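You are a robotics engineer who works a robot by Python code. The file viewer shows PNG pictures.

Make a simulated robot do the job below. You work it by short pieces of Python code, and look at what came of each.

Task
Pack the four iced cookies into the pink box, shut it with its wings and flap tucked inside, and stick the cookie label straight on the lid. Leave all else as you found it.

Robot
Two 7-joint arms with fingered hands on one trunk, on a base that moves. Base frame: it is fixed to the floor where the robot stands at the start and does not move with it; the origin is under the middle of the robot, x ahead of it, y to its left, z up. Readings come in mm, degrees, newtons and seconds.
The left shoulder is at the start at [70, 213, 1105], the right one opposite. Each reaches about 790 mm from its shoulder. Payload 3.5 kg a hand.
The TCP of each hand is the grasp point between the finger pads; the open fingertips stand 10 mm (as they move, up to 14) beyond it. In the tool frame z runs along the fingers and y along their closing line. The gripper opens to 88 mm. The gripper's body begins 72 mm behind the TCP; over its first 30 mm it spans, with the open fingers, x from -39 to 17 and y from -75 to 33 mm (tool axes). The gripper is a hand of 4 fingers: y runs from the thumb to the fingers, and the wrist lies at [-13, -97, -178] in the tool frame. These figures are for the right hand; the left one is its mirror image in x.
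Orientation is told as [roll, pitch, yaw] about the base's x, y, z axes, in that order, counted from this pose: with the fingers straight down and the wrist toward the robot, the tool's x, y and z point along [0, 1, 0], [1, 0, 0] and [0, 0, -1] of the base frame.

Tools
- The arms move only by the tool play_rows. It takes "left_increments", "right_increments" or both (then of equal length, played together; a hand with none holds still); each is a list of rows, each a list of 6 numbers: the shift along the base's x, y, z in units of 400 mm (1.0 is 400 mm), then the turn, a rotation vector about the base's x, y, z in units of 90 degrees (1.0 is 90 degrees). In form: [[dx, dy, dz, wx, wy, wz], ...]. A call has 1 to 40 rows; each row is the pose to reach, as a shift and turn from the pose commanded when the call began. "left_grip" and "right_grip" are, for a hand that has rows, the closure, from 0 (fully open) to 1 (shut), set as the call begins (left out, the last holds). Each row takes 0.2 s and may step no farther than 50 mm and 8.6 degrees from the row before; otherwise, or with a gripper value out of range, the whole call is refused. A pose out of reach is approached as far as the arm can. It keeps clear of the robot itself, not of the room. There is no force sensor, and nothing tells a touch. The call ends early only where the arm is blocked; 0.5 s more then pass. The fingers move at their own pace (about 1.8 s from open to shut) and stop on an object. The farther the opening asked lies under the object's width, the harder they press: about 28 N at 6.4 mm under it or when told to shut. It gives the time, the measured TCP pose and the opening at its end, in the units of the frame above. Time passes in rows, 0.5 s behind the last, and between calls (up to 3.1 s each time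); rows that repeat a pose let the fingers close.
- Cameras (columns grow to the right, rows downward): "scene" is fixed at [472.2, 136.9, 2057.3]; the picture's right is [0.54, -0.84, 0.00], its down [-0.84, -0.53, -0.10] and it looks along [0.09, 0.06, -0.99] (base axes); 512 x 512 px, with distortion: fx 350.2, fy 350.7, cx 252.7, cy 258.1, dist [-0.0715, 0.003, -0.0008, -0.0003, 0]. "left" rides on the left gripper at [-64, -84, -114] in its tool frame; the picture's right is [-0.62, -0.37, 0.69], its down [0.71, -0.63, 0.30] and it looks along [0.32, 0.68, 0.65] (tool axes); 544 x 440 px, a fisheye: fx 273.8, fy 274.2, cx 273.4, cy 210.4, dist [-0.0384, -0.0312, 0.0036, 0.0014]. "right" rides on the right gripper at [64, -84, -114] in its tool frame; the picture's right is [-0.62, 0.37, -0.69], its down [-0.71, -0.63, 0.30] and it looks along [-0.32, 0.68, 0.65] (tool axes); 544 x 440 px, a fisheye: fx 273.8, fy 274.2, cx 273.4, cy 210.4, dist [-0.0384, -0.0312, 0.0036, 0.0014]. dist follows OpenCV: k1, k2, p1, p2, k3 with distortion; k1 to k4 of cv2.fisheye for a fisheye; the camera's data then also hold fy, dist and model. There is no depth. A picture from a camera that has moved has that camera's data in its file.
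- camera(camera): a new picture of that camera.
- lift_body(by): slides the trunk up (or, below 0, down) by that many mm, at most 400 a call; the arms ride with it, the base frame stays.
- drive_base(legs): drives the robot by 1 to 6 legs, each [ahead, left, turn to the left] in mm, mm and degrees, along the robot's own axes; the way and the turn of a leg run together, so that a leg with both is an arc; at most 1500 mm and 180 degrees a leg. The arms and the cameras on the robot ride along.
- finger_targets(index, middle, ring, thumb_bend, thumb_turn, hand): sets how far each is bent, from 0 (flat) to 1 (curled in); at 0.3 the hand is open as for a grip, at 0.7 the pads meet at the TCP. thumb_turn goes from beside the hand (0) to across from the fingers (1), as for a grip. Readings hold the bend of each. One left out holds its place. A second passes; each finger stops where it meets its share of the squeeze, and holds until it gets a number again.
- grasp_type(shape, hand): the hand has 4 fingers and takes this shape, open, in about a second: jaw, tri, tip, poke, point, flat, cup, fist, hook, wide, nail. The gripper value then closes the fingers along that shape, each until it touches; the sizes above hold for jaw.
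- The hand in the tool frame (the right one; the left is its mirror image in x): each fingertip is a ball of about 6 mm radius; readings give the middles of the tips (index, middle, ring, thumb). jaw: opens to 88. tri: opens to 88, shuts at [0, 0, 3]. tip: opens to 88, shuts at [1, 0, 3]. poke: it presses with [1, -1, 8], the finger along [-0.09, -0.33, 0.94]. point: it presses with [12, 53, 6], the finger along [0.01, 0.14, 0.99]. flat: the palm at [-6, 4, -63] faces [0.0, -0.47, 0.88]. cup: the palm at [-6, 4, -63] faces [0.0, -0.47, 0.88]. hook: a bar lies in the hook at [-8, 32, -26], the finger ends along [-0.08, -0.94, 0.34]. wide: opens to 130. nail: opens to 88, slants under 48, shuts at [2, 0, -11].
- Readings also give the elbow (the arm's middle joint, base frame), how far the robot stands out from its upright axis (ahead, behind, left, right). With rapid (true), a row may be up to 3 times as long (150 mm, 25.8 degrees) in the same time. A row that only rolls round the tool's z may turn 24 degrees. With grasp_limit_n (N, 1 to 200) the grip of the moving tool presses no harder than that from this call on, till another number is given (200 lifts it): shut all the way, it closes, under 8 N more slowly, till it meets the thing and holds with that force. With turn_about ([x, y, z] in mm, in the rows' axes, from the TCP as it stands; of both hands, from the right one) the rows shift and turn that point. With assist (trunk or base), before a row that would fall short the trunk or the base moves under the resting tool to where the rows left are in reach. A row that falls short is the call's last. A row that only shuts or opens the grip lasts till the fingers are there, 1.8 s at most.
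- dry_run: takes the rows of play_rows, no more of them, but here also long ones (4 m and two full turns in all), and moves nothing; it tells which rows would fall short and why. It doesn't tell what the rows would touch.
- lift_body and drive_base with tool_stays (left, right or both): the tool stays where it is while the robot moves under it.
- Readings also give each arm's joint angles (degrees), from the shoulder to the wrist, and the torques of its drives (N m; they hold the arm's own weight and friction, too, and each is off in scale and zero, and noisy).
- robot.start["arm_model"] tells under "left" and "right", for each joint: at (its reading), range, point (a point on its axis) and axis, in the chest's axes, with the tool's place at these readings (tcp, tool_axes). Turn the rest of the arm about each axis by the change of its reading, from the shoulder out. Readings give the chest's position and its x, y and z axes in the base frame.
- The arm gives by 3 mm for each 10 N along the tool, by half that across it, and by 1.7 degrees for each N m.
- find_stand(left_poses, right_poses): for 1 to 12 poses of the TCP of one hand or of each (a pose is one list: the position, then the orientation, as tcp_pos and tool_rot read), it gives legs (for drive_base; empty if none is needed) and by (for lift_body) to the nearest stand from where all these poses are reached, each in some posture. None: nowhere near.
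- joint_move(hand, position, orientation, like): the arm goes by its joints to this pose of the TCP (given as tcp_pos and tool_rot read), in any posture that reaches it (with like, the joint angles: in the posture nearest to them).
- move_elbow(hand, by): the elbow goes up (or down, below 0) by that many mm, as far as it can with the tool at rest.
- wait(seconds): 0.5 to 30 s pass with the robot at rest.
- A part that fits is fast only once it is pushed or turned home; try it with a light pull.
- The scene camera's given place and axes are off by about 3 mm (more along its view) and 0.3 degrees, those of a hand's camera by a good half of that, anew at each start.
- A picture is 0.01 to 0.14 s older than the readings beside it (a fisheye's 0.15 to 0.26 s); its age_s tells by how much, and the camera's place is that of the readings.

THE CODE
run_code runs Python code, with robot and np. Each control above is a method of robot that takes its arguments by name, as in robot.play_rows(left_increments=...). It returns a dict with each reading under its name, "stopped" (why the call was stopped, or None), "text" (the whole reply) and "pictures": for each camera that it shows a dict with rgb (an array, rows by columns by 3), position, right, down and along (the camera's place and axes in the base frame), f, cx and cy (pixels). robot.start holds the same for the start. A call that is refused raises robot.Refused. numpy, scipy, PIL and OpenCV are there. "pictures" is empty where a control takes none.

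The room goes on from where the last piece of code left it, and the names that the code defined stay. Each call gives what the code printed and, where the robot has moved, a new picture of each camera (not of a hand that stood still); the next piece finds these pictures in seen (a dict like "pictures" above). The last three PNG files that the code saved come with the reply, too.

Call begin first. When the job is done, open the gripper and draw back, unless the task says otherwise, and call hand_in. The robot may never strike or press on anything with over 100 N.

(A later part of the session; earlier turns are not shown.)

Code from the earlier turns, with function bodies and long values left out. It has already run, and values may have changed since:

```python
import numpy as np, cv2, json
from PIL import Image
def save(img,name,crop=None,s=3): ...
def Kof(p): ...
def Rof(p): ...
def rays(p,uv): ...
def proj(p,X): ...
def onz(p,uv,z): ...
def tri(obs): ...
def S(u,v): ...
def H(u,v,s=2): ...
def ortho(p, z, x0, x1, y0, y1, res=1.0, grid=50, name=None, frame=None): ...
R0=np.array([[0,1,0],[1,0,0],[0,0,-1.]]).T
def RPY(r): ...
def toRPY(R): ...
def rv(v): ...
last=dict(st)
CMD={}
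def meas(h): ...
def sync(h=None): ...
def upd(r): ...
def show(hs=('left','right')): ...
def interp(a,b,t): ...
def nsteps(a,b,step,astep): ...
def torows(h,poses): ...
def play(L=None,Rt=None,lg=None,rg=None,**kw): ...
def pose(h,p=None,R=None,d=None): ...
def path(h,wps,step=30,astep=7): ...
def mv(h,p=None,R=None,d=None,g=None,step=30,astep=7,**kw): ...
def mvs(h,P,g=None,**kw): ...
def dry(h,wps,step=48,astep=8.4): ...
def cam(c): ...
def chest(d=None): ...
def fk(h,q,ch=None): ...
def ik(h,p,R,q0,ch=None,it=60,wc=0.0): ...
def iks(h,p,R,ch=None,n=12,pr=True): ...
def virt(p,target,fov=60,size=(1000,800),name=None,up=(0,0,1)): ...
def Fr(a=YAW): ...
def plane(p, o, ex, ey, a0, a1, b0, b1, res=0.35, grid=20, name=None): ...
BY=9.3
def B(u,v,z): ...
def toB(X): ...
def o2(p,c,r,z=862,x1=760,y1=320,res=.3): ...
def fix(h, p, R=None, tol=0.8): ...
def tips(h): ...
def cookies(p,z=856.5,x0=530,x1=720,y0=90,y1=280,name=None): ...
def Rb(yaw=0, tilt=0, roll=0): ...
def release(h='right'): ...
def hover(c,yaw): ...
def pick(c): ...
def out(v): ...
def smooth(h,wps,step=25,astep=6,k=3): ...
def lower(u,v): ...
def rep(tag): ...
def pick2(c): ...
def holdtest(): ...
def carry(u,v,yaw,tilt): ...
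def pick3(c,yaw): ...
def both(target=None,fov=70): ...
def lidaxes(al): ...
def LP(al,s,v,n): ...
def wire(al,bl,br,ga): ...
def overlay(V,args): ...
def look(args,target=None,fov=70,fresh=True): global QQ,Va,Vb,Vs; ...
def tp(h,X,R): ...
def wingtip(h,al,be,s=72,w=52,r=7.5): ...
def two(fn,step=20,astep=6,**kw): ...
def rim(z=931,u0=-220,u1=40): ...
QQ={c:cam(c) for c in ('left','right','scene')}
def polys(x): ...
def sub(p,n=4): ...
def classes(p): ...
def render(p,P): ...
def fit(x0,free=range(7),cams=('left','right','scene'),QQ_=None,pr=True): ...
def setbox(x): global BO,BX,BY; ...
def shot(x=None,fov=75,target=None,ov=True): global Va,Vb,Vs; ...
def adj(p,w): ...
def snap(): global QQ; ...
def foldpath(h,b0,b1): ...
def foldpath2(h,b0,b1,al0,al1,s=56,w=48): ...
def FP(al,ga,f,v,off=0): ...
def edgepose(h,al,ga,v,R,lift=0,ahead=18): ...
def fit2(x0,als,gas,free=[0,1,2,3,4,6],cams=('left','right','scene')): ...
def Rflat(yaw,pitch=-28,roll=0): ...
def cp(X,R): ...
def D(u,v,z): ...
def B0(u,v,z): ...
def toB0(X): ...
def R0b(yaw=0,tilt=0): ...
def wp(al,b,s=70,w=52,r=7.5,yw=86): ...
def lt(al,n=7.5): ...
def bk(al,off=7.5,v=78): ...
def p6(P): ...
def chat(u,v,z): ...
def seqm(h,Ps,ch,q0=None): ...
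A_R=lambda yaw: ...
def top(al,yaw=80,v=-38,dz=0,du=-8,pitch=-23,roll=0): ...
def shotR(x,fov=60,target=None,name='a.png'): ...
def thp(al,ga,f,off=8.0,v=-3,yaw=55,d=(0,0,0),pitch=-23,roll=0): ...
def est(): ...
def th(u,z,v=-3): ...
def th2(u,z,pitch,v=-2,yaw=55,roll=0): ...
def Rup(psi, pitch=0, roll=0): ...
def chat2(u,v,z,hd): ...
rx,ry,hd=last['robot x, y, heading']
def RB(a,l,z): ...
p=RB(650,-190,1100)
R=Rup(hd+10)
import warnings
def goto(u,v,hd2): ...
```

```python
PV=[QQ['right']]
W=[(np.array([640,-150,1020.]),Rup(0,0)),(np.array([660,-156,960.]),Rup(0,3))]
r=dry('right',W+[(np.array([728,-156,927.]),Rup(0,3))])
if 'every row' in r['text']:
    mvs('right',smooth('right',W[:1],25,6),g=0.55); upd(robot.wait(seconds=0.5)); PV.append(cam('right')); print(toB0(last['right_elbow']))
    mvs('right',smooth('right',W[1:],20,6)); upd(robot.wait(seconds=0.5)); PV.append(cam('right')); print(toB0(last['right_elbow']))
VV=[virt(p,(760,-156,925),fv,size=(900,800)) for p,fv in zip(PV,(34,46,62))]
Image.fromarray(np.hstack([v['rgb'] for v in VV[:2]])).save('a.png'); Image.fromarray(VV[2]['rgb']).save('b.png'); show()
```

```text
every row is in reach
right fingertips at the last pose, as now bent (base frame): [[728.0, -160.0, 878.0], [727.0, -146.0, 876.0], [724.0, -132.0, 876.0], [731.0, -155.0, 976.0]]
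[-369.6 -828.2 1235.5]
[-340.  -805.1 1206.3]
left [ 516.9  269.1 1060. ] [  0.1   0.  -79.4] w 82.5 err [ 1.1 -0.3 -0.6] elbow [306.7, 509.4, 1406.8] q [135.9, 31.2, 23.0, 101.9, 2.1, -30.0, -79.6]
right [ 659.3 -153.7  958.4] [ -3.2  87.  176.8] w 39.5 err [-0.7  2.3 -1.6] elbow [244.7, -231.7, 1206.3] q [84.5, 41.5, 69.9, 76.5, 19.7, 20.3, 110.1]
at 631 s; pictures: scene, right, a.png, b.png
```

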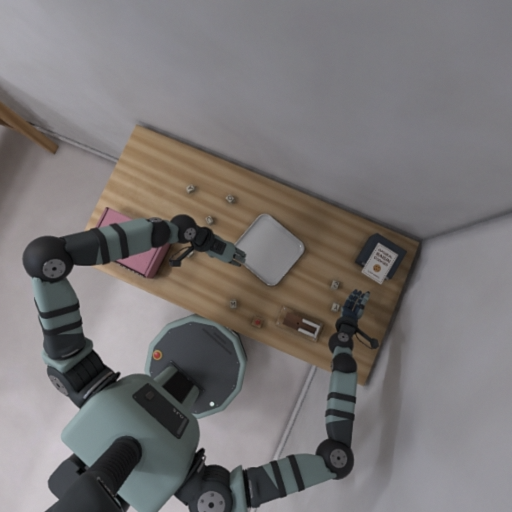

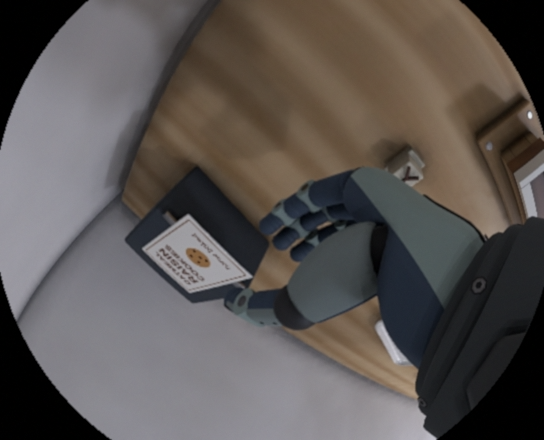

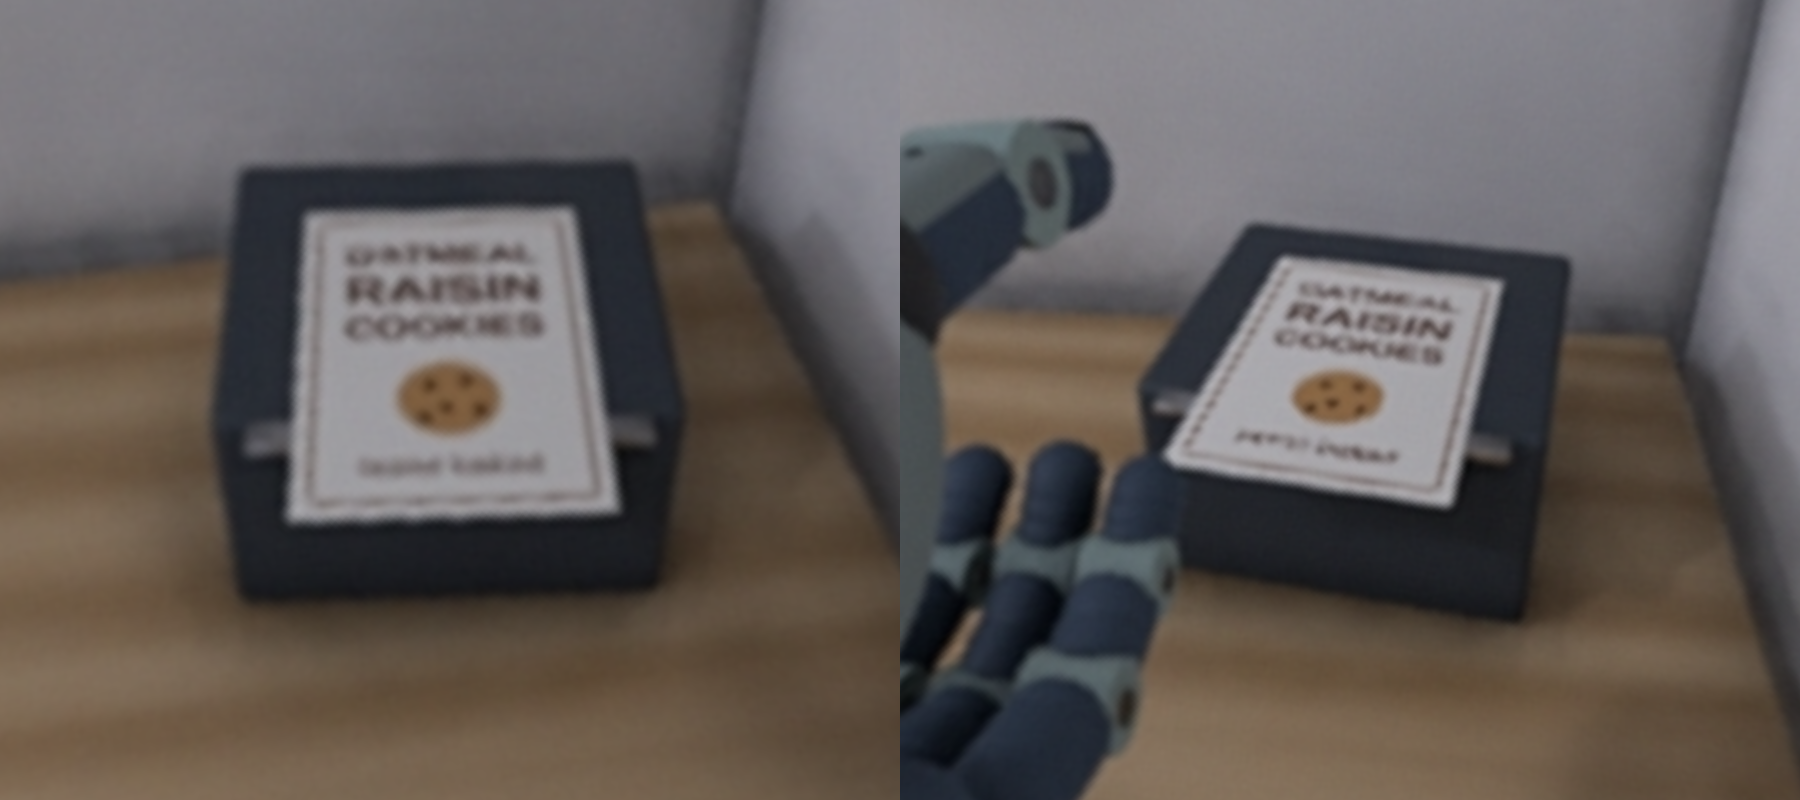

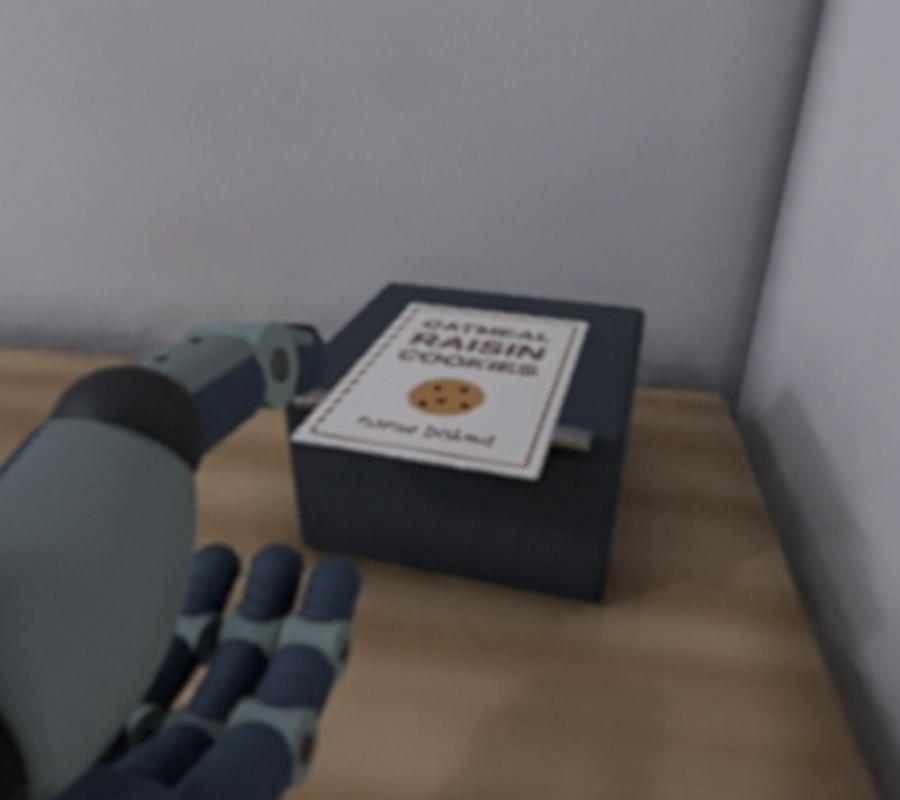

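```python
pts={'FL':[(304,212),(1282-900,256),(412,303)],'FR':[(575,207),(1504-900,280),(589,321)],'NR':[(622,513),(1454-900,509),(538,479)],'NL':[(286,523),(1163-900,461),(290,439)],
 'barR':[(657,443),(1510-900,461),(592,450)],'barL':[(244,456),(1153-900,413),None],'botR':[(657,586),(1523-900,620),(602,602)],'topbackL':[(240,168),(1246-900,223),(391,283)],'topbackR':[(636,160),(1571-900,259),(645,309)]}
LPts={}
for k,uv in pts.items():
    r=tri([(v,u) for v,u in zip(VV,uv) if u]); print(k,r); LPts[k]=r[0] if isinstance(r,tuple) else r
print(last['right_fingertips'])
```

```text
FL (array([ 834.3, -115.7,  926.9]), array([1. , 1.6, 0.8]))
FR (array([ 830.7, -192.1,  929.7]), array([1.3, 1.6, 0.7]))
NR (array([ 716.6, -193.4,  930. ]), array([0.8, 1.2, 0.6]))
NL (array([ 719. , -117.3,  927.4]), array([0.4, 0.9, 0.8]))
barR (array([ 742. , -204.7,  926.2]), array([0.9, 1.7, 1. ]))
barL (array([ 738.6, -106.2,  927.9]), array([0.7, 0.7]))
botR (array([ 752.4, -213.2,  857.6]), array([0.6, 1.3, 0.9]))
topbackL (array([859.2, -95.5, 925. ]), array([0.9, 2.5, 1.7]))
topbackR (array([ 856. , -212.4,  927.1]), array([1.6, 1.8, 0.6]))
[[5.2, 26.0, 2.8], [-9.9, 25.0, 2.3], [-21.8, 25.5, 0.6], [0.9, -26.6, 2.3]]
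at 631 s; pictures: none, as the robot has not moved
```

```python
Rg=Rup(0.6,2)
W=[(np.array([675,-156,929.]),Rg),(np.array([695,-156,929.]),Rg)]
mvs('right',smooth('right',W,10,4)); upd(robot.wait(seconds=0.5)); show(('right',))
p4=cam('right'); V4=virt(p4,(740,-156,925),62,size=(1000,800),name='a.png')
for k in ('NL','NR','FR','FL','barR'): print(k,proj(V4,LPts[k][None]))
print(tips('right'))
```

```text
right [ 693.6 -155.8  927.7] [   0.7   87.9 -178.4] w 39.5 err [-1.4  0.2 -1.3] elbow [266.7, -199.0, 1181.7] q [79.4, 32.8, 69.0, 59.7, 14.1, 12.8, 107.6]
NL [[304.1 400.1]]
NR [[635.7 465. ]]
FR [[725.6 278.2]]
FL [[496.5 253.7]]
barR [[716.8 431.9]]
[[ 695.5 -161.   901.6]
 [ 694.8 -145.9  902.6]
 [ 692.9 -134.   902.2]
 [ 696.9 -156.6  954.2]]
at 633 s; pictures: scene, right, a.png
```

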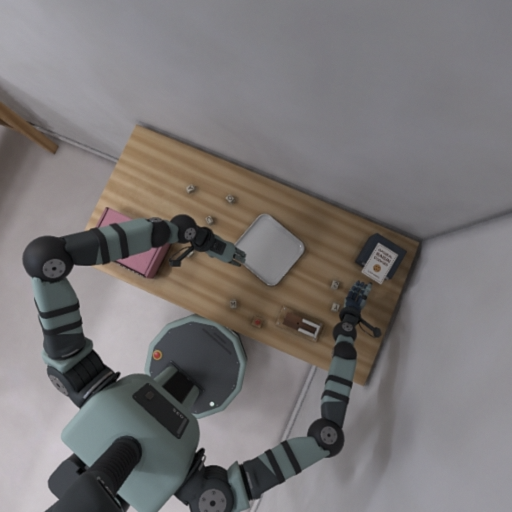

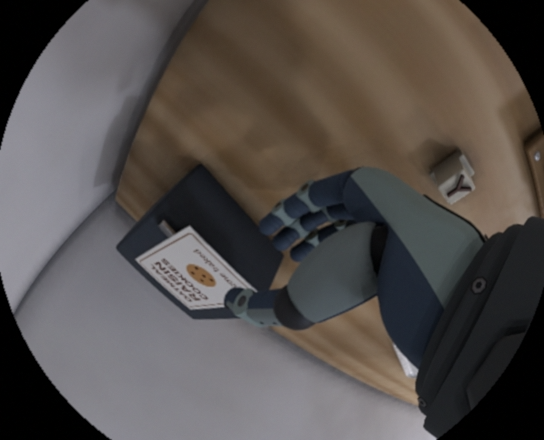

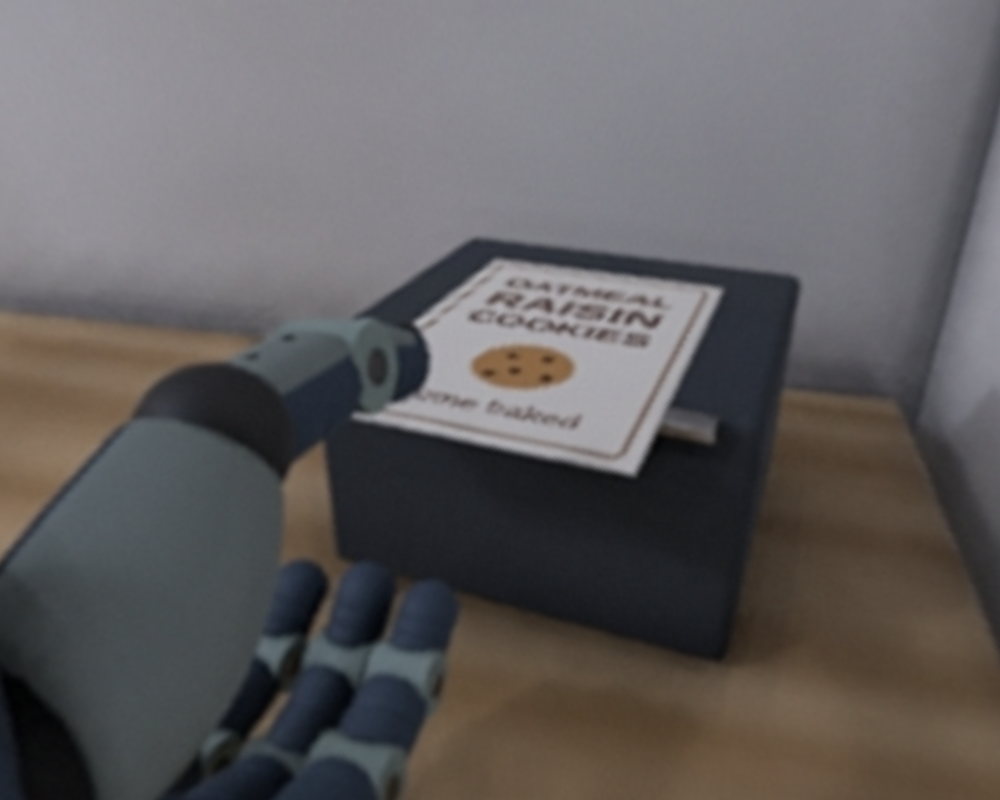

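```python
mv('right',p=(727,-156,927.5),step=6)
mvs('right',[CMD['right']]*2,g=0.85); upd(robot.wait(seconds=0.5)); show(('right',))
p5=cam('right'); V5=virt(p5,(740,-156,925),62,size=(1000,800),name='a.png'); print(tips('right'))
```

```text
right [ 724.6 -154.6  924.7] [   0.8   88.  -178.1] w 14.0 err [-2.4  1.4 -2.8] elbow [287.6, -158.3, 1169.7] q [77.5, 24.0, 69.4, 42.7, 14.6, 4.5, 107.0]
[[ 728.3 -159.1  912.5]
 [ 727.4 -145.1  911. ]
 [ 723.9 -131.6  911. ]
 [ 727.3 -154.5  938.8]]
at 637 s; pictures: scene, right, a.png
```

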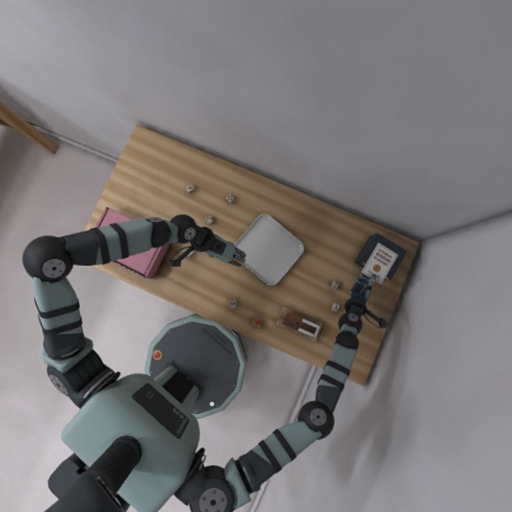

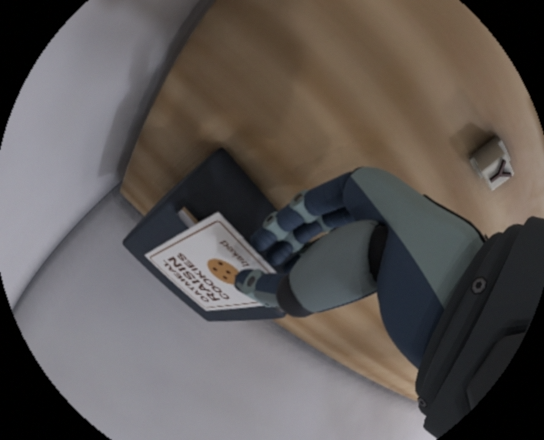

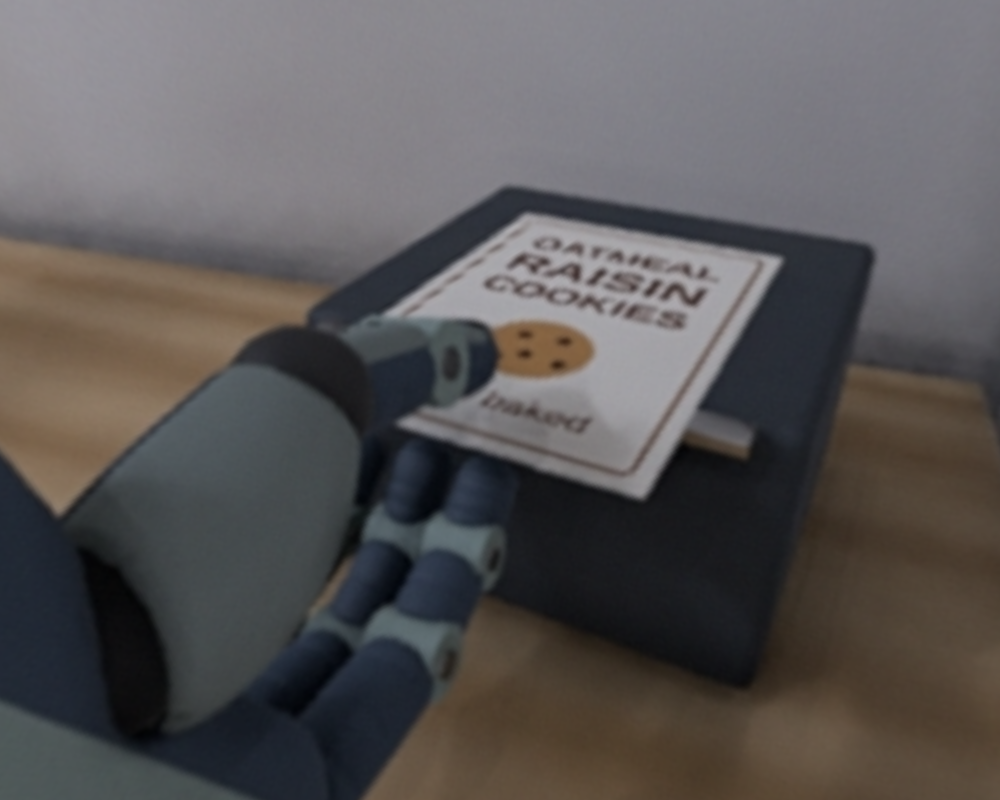

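```python
mv('right',d=(1.5,0,1.7))
mvs('right',[CMD['right']]*4,g=1.0,grasp_limit_n=15); upd(robot.wait(seconds=1.0)); show(('right',))
p6_=cam('right'); V6=virt(p6_,(740,-156,925),62,size=(1000,800),name='a.png'); print(tips('right'), last['right_fingertips'])
```

```text
right [ 728.3 -156.3  928.5] [   1.7   87.9 -177.5] w 0.0 err [-0.2 -0.3 -0.7] elbow [288.3, -158.6, 1171.7] q [77.7, 23.7, 69.4, 42.0, 14.9, 4.1, 107.0]
[[ 731.7 -157.4  924.5]
 [ 730.1 -147.5  924.7]
 [ 728.5 -133.1  925.7]
 [ 730.2 -154.7  931.5]] [[1.1, 3.9, 3.5], [-8.8, 3.7, 2.1], [-23.2, 2.8, 0.6], [-1.6, -3.1, 1.8]]
at 641 s; pictures: scene, right, a.png
```

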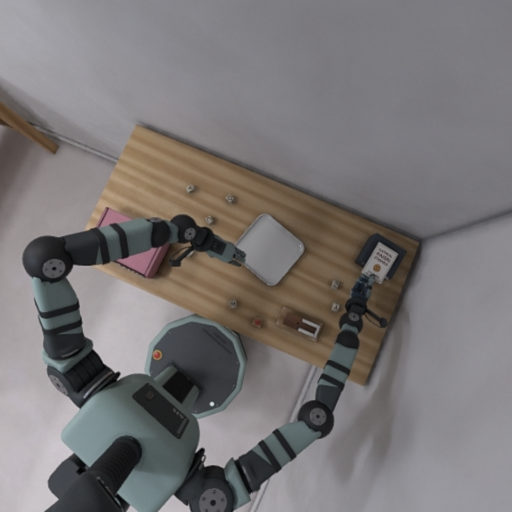

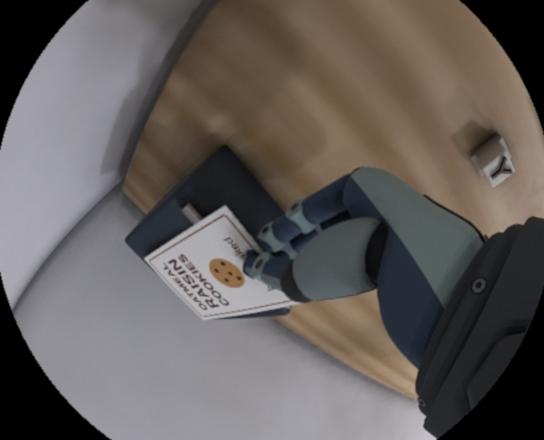

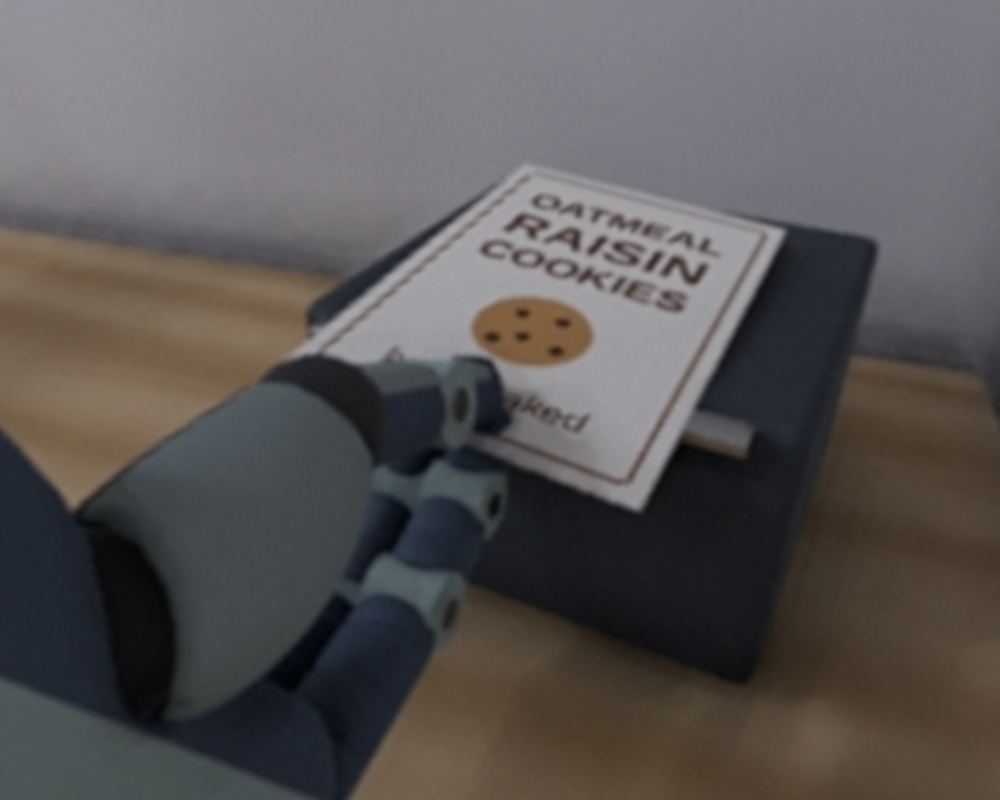

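```python
mv('right',d=(-3,0,14),step=3)
mvs('right',smooth('right',[pose('right',d=(-20,5,25))],8,4))
upd(robot.wait(seconds=0.5)); show(('right',))
p7=cam('right'); V7=virt(p7,meas('right')[0]+[20,0,0],62,size=(1000,800),name='a.png'); print(last['right_fingertips'])
```

```text
right [ 704.4 -151.4  965.8] [   0.7   87.9 -178.3] w 0.0 err [-1.1 -0.4 -2.4] elbow [270.3, -201.9, 1202.6] q [84.0, 33.0, 70.1, 61.4, 19.3, 12.6, 108.9]
[[4.2, 3.9, 3.1], [-10.3, 3.8, 2.4], [-23.5, 3.5, -1.1], [0.8, -2.4, 1.3]]
at 645 s; pictures: scene, right, a.png
```

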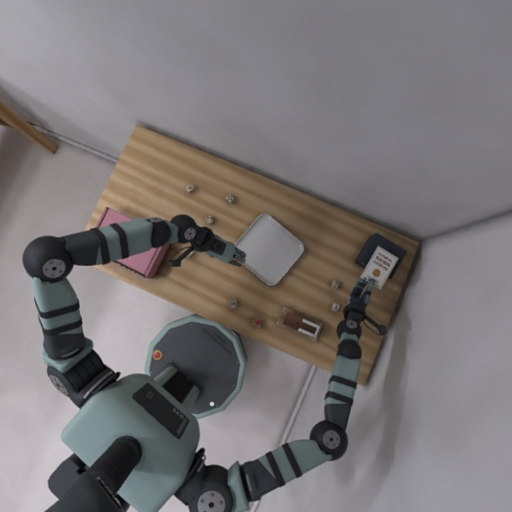

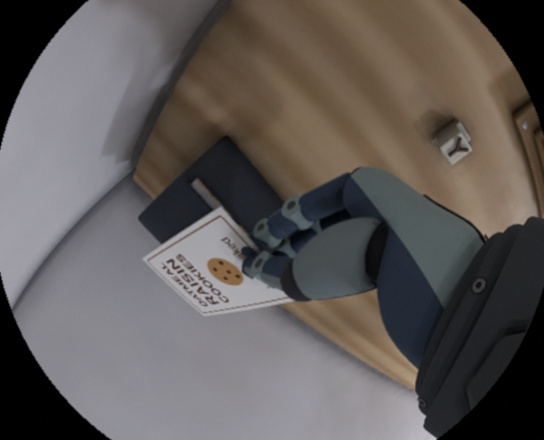

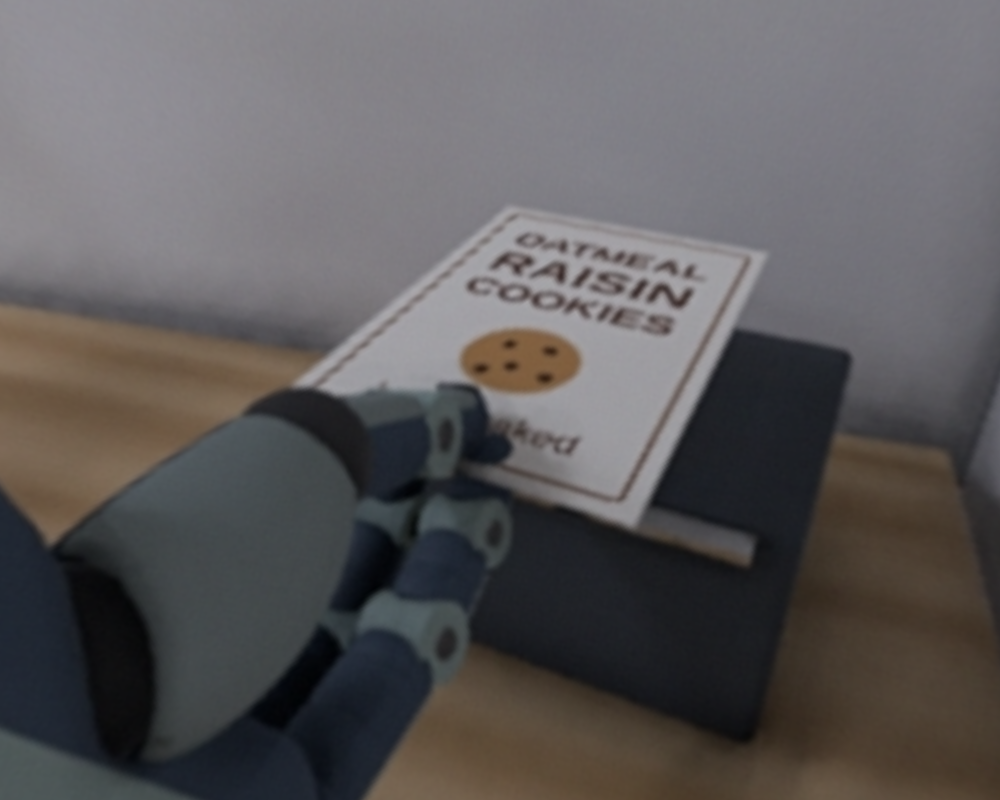

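```python
W=[(np.array([660,-120,1030.]),Rup(2,2))]
r=dry('right',W)
if 'every row' in r['text']: mvs('right',smooth('right',W,12,4))
show(('right',))
def Rpt(yaw,pitch): return Fr(BY)@rv([0,0,yaw])@rv([0,pitch,0])@R0
RR=[(B(-140,0,1020),Rup(BY,10)),(B(-121,0,952),Rup(BY,21)),(B(-170,0,960),Rup(BY,21))]
LL=[tp('left',B(-30,0,990),Rpt(-55,20)),tp('left',B(-30,0,938),Rpt(-55,20)),tp('left',B(-115,0,936),Rpt(-55,20))]
for u in (-620,-670,-720):
  for v in (-60,30,120):
    for z in (1250,1170):
        ch=chat(u,v,z); a,qa=seqm('right',RR,ch); b,qb=seqm('left',LL,ch); print(u,v,z,a,qa.round(),b)
```

```text
every row is in reach
right fingertips at the last pose, as now bent (base frame): [[662.0, -123.0, 1025.0], [660.0, -109.0, 1025.0], [657.0, -96.0, 1026.0], [661.0, -119.0, 1032.0]]
right [ 660.1 -119.5 1029.5] [   1.5   87.7 -176.1] w 0.0 err [ 0.1  0.5 -0.5] elbow [244.3, -234.9, 1239.9] q [93.0, 42.1, 72.2, 85.0, 29.5, 22.4, 114.7]
-620 -60 1250 [-27.   1.  10.] [ 33. -13. 111.  92.  -0.  97.  56.] [40. 49. 28.]
-620 -60 1170 [-67. -21. -65.] [ 95. -23.  89.  84.  84.  27. 172.] [30. 40. 26.]
-620 30 1250 [-41.   8. -24.] [ 80.  -6.  85.  97.  84.  42. 172.] [46. 47. 33.]
-620 30 1170 [-84.   0. -81.] [ 97.  -7.  87. 103.  84.  27. 172.] [37. 46. 30.]
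-620 120 1250 [-3. 15.  0.] [ 90.  11.  75. 110.  72.  37. 172.] [35. 36. 41.]
-620 120 1170 [-37.   5. -37.] [101.  11.  81. 115.  78.  25. 172.] [35. 37. 39.]
-670 -60 1250 [3. 0. 5.] [ 37. -18. 120.  80.  14.  91.  62.] [46. 52. 40.]
-670 -60 1170 [-16. -67. -26.] [ 97. -23.  86.  71.  80.  23. 169.] [36. 44. 38.]
-670 30 1250 [ 7. 13.  8.] [ 81.  -6.  86.  84.  76.  39. 161.] [42. 42. 45.]
-670 30 1170 [ 0. 10. -2.] [100.  -8.  82.  91.  76.  22. 172.] [42. 44. 43.]
-670 120 1250 [14. 18. 14.] [ 84.  10.  83.  97.  70.  36. 156.] [30. 30. 39.]
-670 120 1170 [ 6. 16.  5.] [103.   9.  77. 103.  69.  21. 167.] [30. 31. 40.]
-720 -60 1250 [   1. -102.   -6.] [ 53. -23. 123.  57.  48.  76.  94.] [46. 46. 50.]
-720 -60 1170 [ -54. -140.  -74.] [ 88. -23.  98.  51.  78.  35. 147.] [45. 47. 39.]
-720 30 1250 [16.  9. 12.] [ 73.  -8.  99.  68.  72.  46. 138.] [37. 36. 46.]
-720 30 1170 [11.  8. 10.] [ 96. -10.  85.  74.  74.  22. 157.] [36. 37. 46.]
-720 120 1250 [20. 23. 17.] [ 80.   7.  89.  81.  67.  36. 141.] [23. 22. 33.]
-720 120 1170 [16. 18. 16.] [ 99.   6.  81.  87.  68.  20. 154.] [23. 23. 35.]
at 647 s; pictures: scene, right
```

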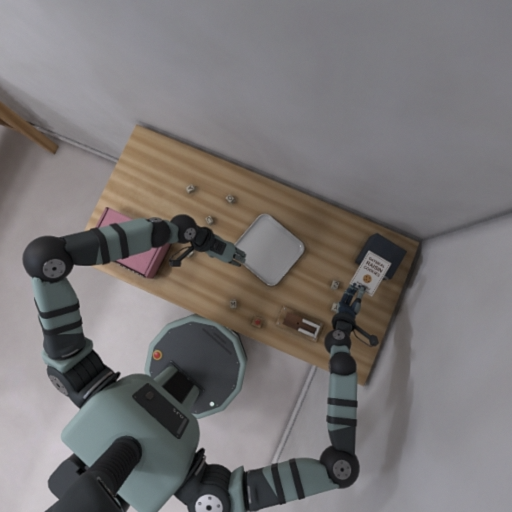

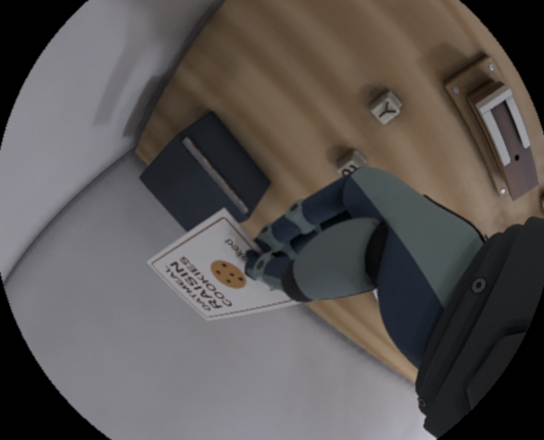

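```python
goto(-640,-150,8)
goto(-720,115,8)
upd(robot.grasp_type(shape='point',hand='left')); upd(robot.wait(seconds=1.0))
upd(robot.finger_targets(index=0,hand='left')); upd(robot.wait(seconds=0.5))
show(); print(last['left_fingertips'], last['right_fingertips'], toB(CMD['right'][0]),toB(CMD['left'][0]))
```

```text
[[-173.31508726517276, 152.91253315619775, 0.0], [0, 0, 16.0]]
now [-641.1 -147.2    0. ] 8.2 elbows [-343.9 -548.2 1245.2] [-366.7  202.3 1402.3]
[[-83.8999300044936, 260.66519450587515, 0.0]]
now [-724.6  114.5    0. ] 8.7 elbows [-419.  -282.9 1240.6] [-447.8  465.4 1406.5]
left [ 197.6  834.  1058.9] [  0.1   0.  -62.9] w 41.2 err [ 0.2 -0.5  0. ] elbow [-71.5, 1000.6, 1404.9] q [135.8, 31.2, 23.0, 101.9, 2.1, -30.0, -79.6]
right [ 445.9  501.5 1028.7] [   1.4   87.8 -159.9] w 0.0 err [ 0.1 -0.4 -0.3] elbow [82.3, 270.9, 1240.6] q [92.9, 42.1, 72.2, 85.0, 29.5, 22.5, 114.8]
[[-9.9, 81.7, -22.4], [8.4, -5.5, -47.4], [21.6, -7.2, -53.2], [-15.3, 26.1, -22.7]] [[7.4, 1.8, 2.9], [-8.4, 5.1, 3.3], [-22.5, 3.7, -1.9], [-0.6, -3.8, 2.1]] [ -25.9  -92.5 1029. ] [-228.1  270.  1058.9]
at 657 s; pictures: scene, right, left
```

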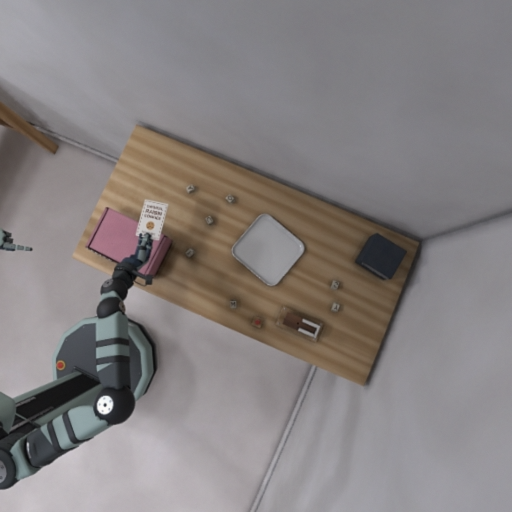

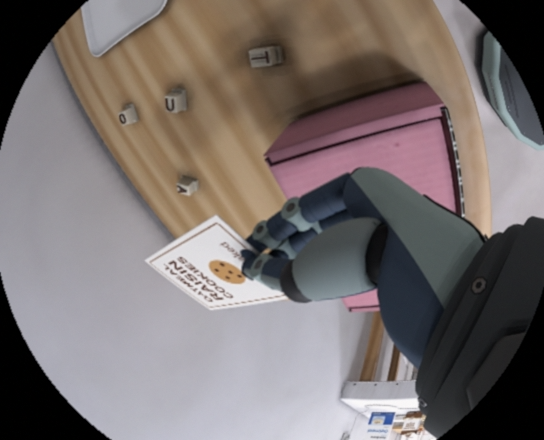

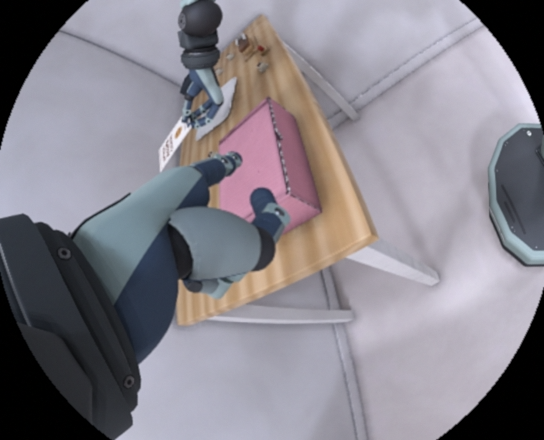

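```python
WR=[(B(-121,0,1000),Rup(BY,12))]
WL=[tp('left',B(-30,75,1010),Rpt(-55,20))]
r=dry('right',WR+[(B(-121,0,952),Rup(BY,21))]); r2=dry('left',WL+[tp('left',B(-30,0,938),Rpt(-55,20))])
if 'every row' in r['text'] and 'every row' in r2['text']:
    play(L=smooth('left',WL,25,5),Rt=smooth('right',WR,15,4))
upd(robot.wait(seconds=0.5)); snap(); show()
Va=virt(QQ['left'],B(-75,0,965),80,size=(1000,800),name='a.png'); Vb=virt(QQ['right'],B(-75,0,965),85,size=(1000,800),name='b.png'); Vs=virt(QQ['scene'],B(-72,0,940),18,size=(1000,800),up=Fr(BY)[:,0],name='c.png')
```

```text
every row is in reach
right fingertips at the last pose, as now bent (base frame): [[342.0, 574.0, 949.0], [339.0, 590.0, 946.0], [333.0, 603.0, 948.0], [342.0, 582.0, 955.0]]
left hand would fall short: row 5, 6, 7, 8 (row 5: the arm is stretched; short by 16.0 mm and 2.0 degrees; no clear posture reaches the last pose from here; it does with the base 100.0 mm ahead and 0.0 to the left; with assist the robot looks for a place from which the rows are in reach)
left fingertips at the last pose, as now bent (base frame): [[431.0, 592.0, 939.0], [394.0, 658.0, 993.0], [404.0, 667.0, 999.0], [392.0, 627.0, 959.0]]
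left [ 197.6  834.  1058.9] [  0.1   0.1 -62.9] w 39.7 err [ 0.2 -0.5  0. ] elbow [-71.5, 1000.6, 1404.9] q [135.8, 31.2, 23.0, 101.9, 2.1, -30.0, -79.6]
right [ 445.9  501.5 1028.7] [   1.4   87.8 -159.9] w 0.0 err [ 0.1 -0.4 -0.3] elbow [82.3, 270.9, 1240.6] q [92.9, 42.1, 72.2, 85.0, 29.5, 22.6, 114.8]
at 657 s; pictures: scene, a.png, b.png, c.png
```

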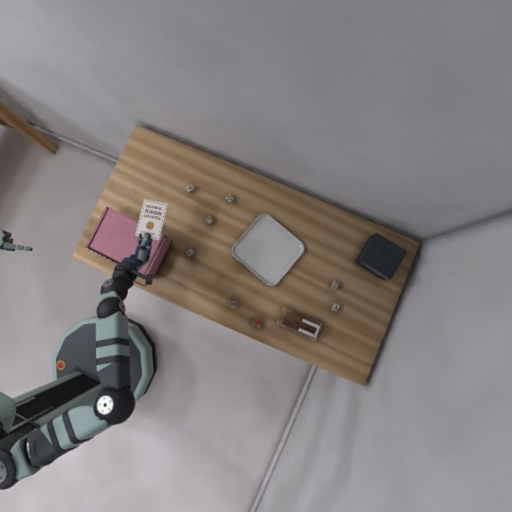

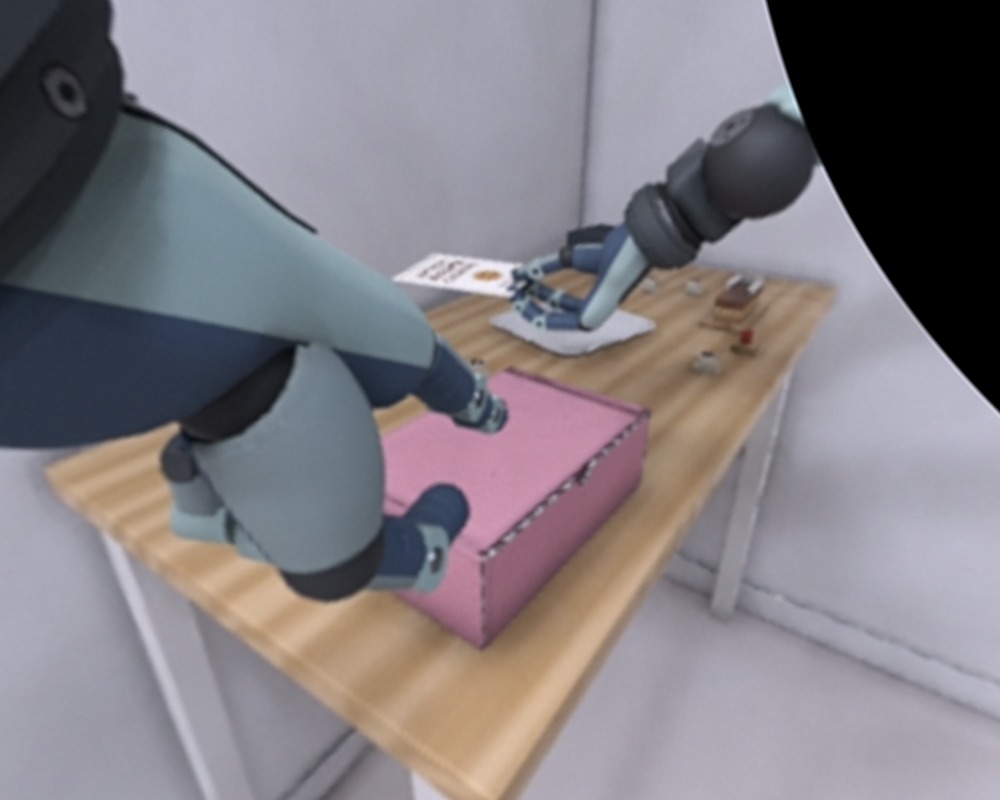

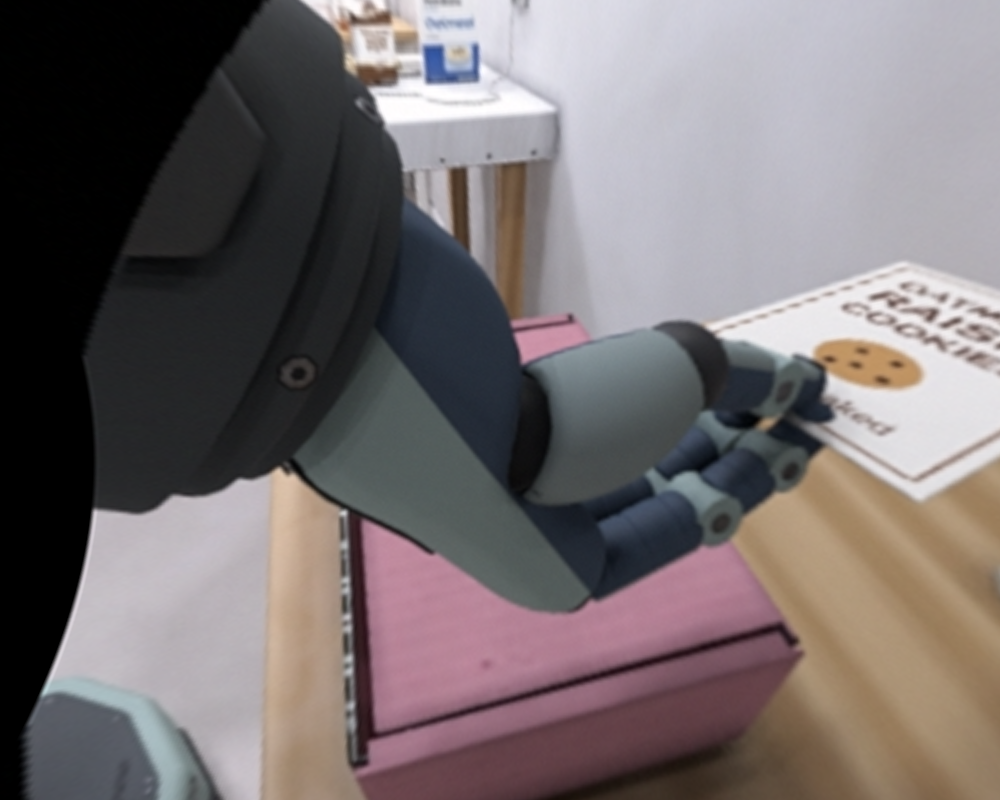

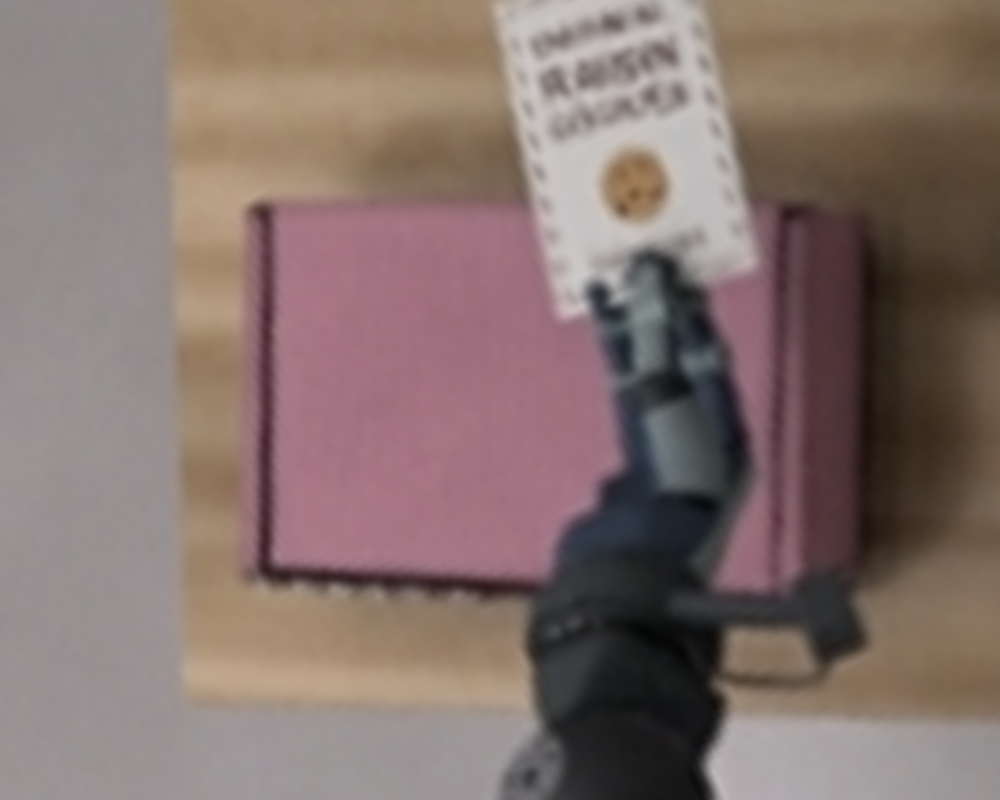

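```python
goto(-685,95,8.7)
LY,LPi=-50,17
WR=[(B(-121,0,1000),Rup(BY,12))]
WL=[tp('left',B(-30,75,1010),Rpt(LY,LPi))]
r=dry('right',WR+[(B(-121,0,952),Rup(BY,21)),(B(-160,0,962),Rup(BY,21))]); r2=dry('left',WL+[tp('left',B(-30,0,938),Rpt(LY,LPi))])
if 'every row' in r['text'] and 'every row' in r2['text']:
    play(L=smooth('left',WL,25,5),Rt=smooth('right',WR,15,4))
def views():
    global Va,Vb,Vs
    upd(robot.wait(seconds=0.5)); snap()
    Va=virt(QQ['left'],B(-75,0,955),90,size=(1000,800),name='a.png'); Vb=virt(QQ['right'],B(-75,0,955),85,size=(1000,800),name='b.png'); Vs=virt(QQ['scene'],B(-72,0,940),18,size=(1000,800),up=Fr(BY)[:,0],name='c.png')
views(); show()
```

```text
[[39.85528274744469, -19.020962242414, 0.0]]
now [-684.2   93.7    0. ] 8.8 elbows [-382.  -301.5 1241.1] [-408.9  446.8 1407.1]
every row is in reach
right fingertips at the last pose, as now bent (base frame): [[301.0, 572.0, 958.0], [298.0, 586.0, 958.0], [294.0, 599.0, 963.0], [302.0, 576.0, 966.0]]
every row is in reach
left fingertips at the last pose, as now bent (base frame): [[428.0, 594.0, 939.0], [385.0, 658.0, 991.0], [393.0, 668.0, 996.0], [386.0, 625.0, 957.0]]
left [ 364.3  731.5 1015.2] [  0.   16.7 -42.5] w 39.7 err [-0.2  0.2  2. ] elbow [75.7, 834.4, 1332.9] q [113.5, -3.0, 29.2, 56.5, 17.1, -41.4, -53.0]
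right [ 336.1  580.9 1000.7] [   0.4   78.1 -172.4] w 0.0 err [-3.2 -0.1  0.7] elbow [150.6, 349.2, 1248.4] q [93.3, 23.8, 77.7, 106.1, 72.8, 41.1, 171.0]
at 663 s; pictures: scene, right, left, a.png, b.png, c.png
```

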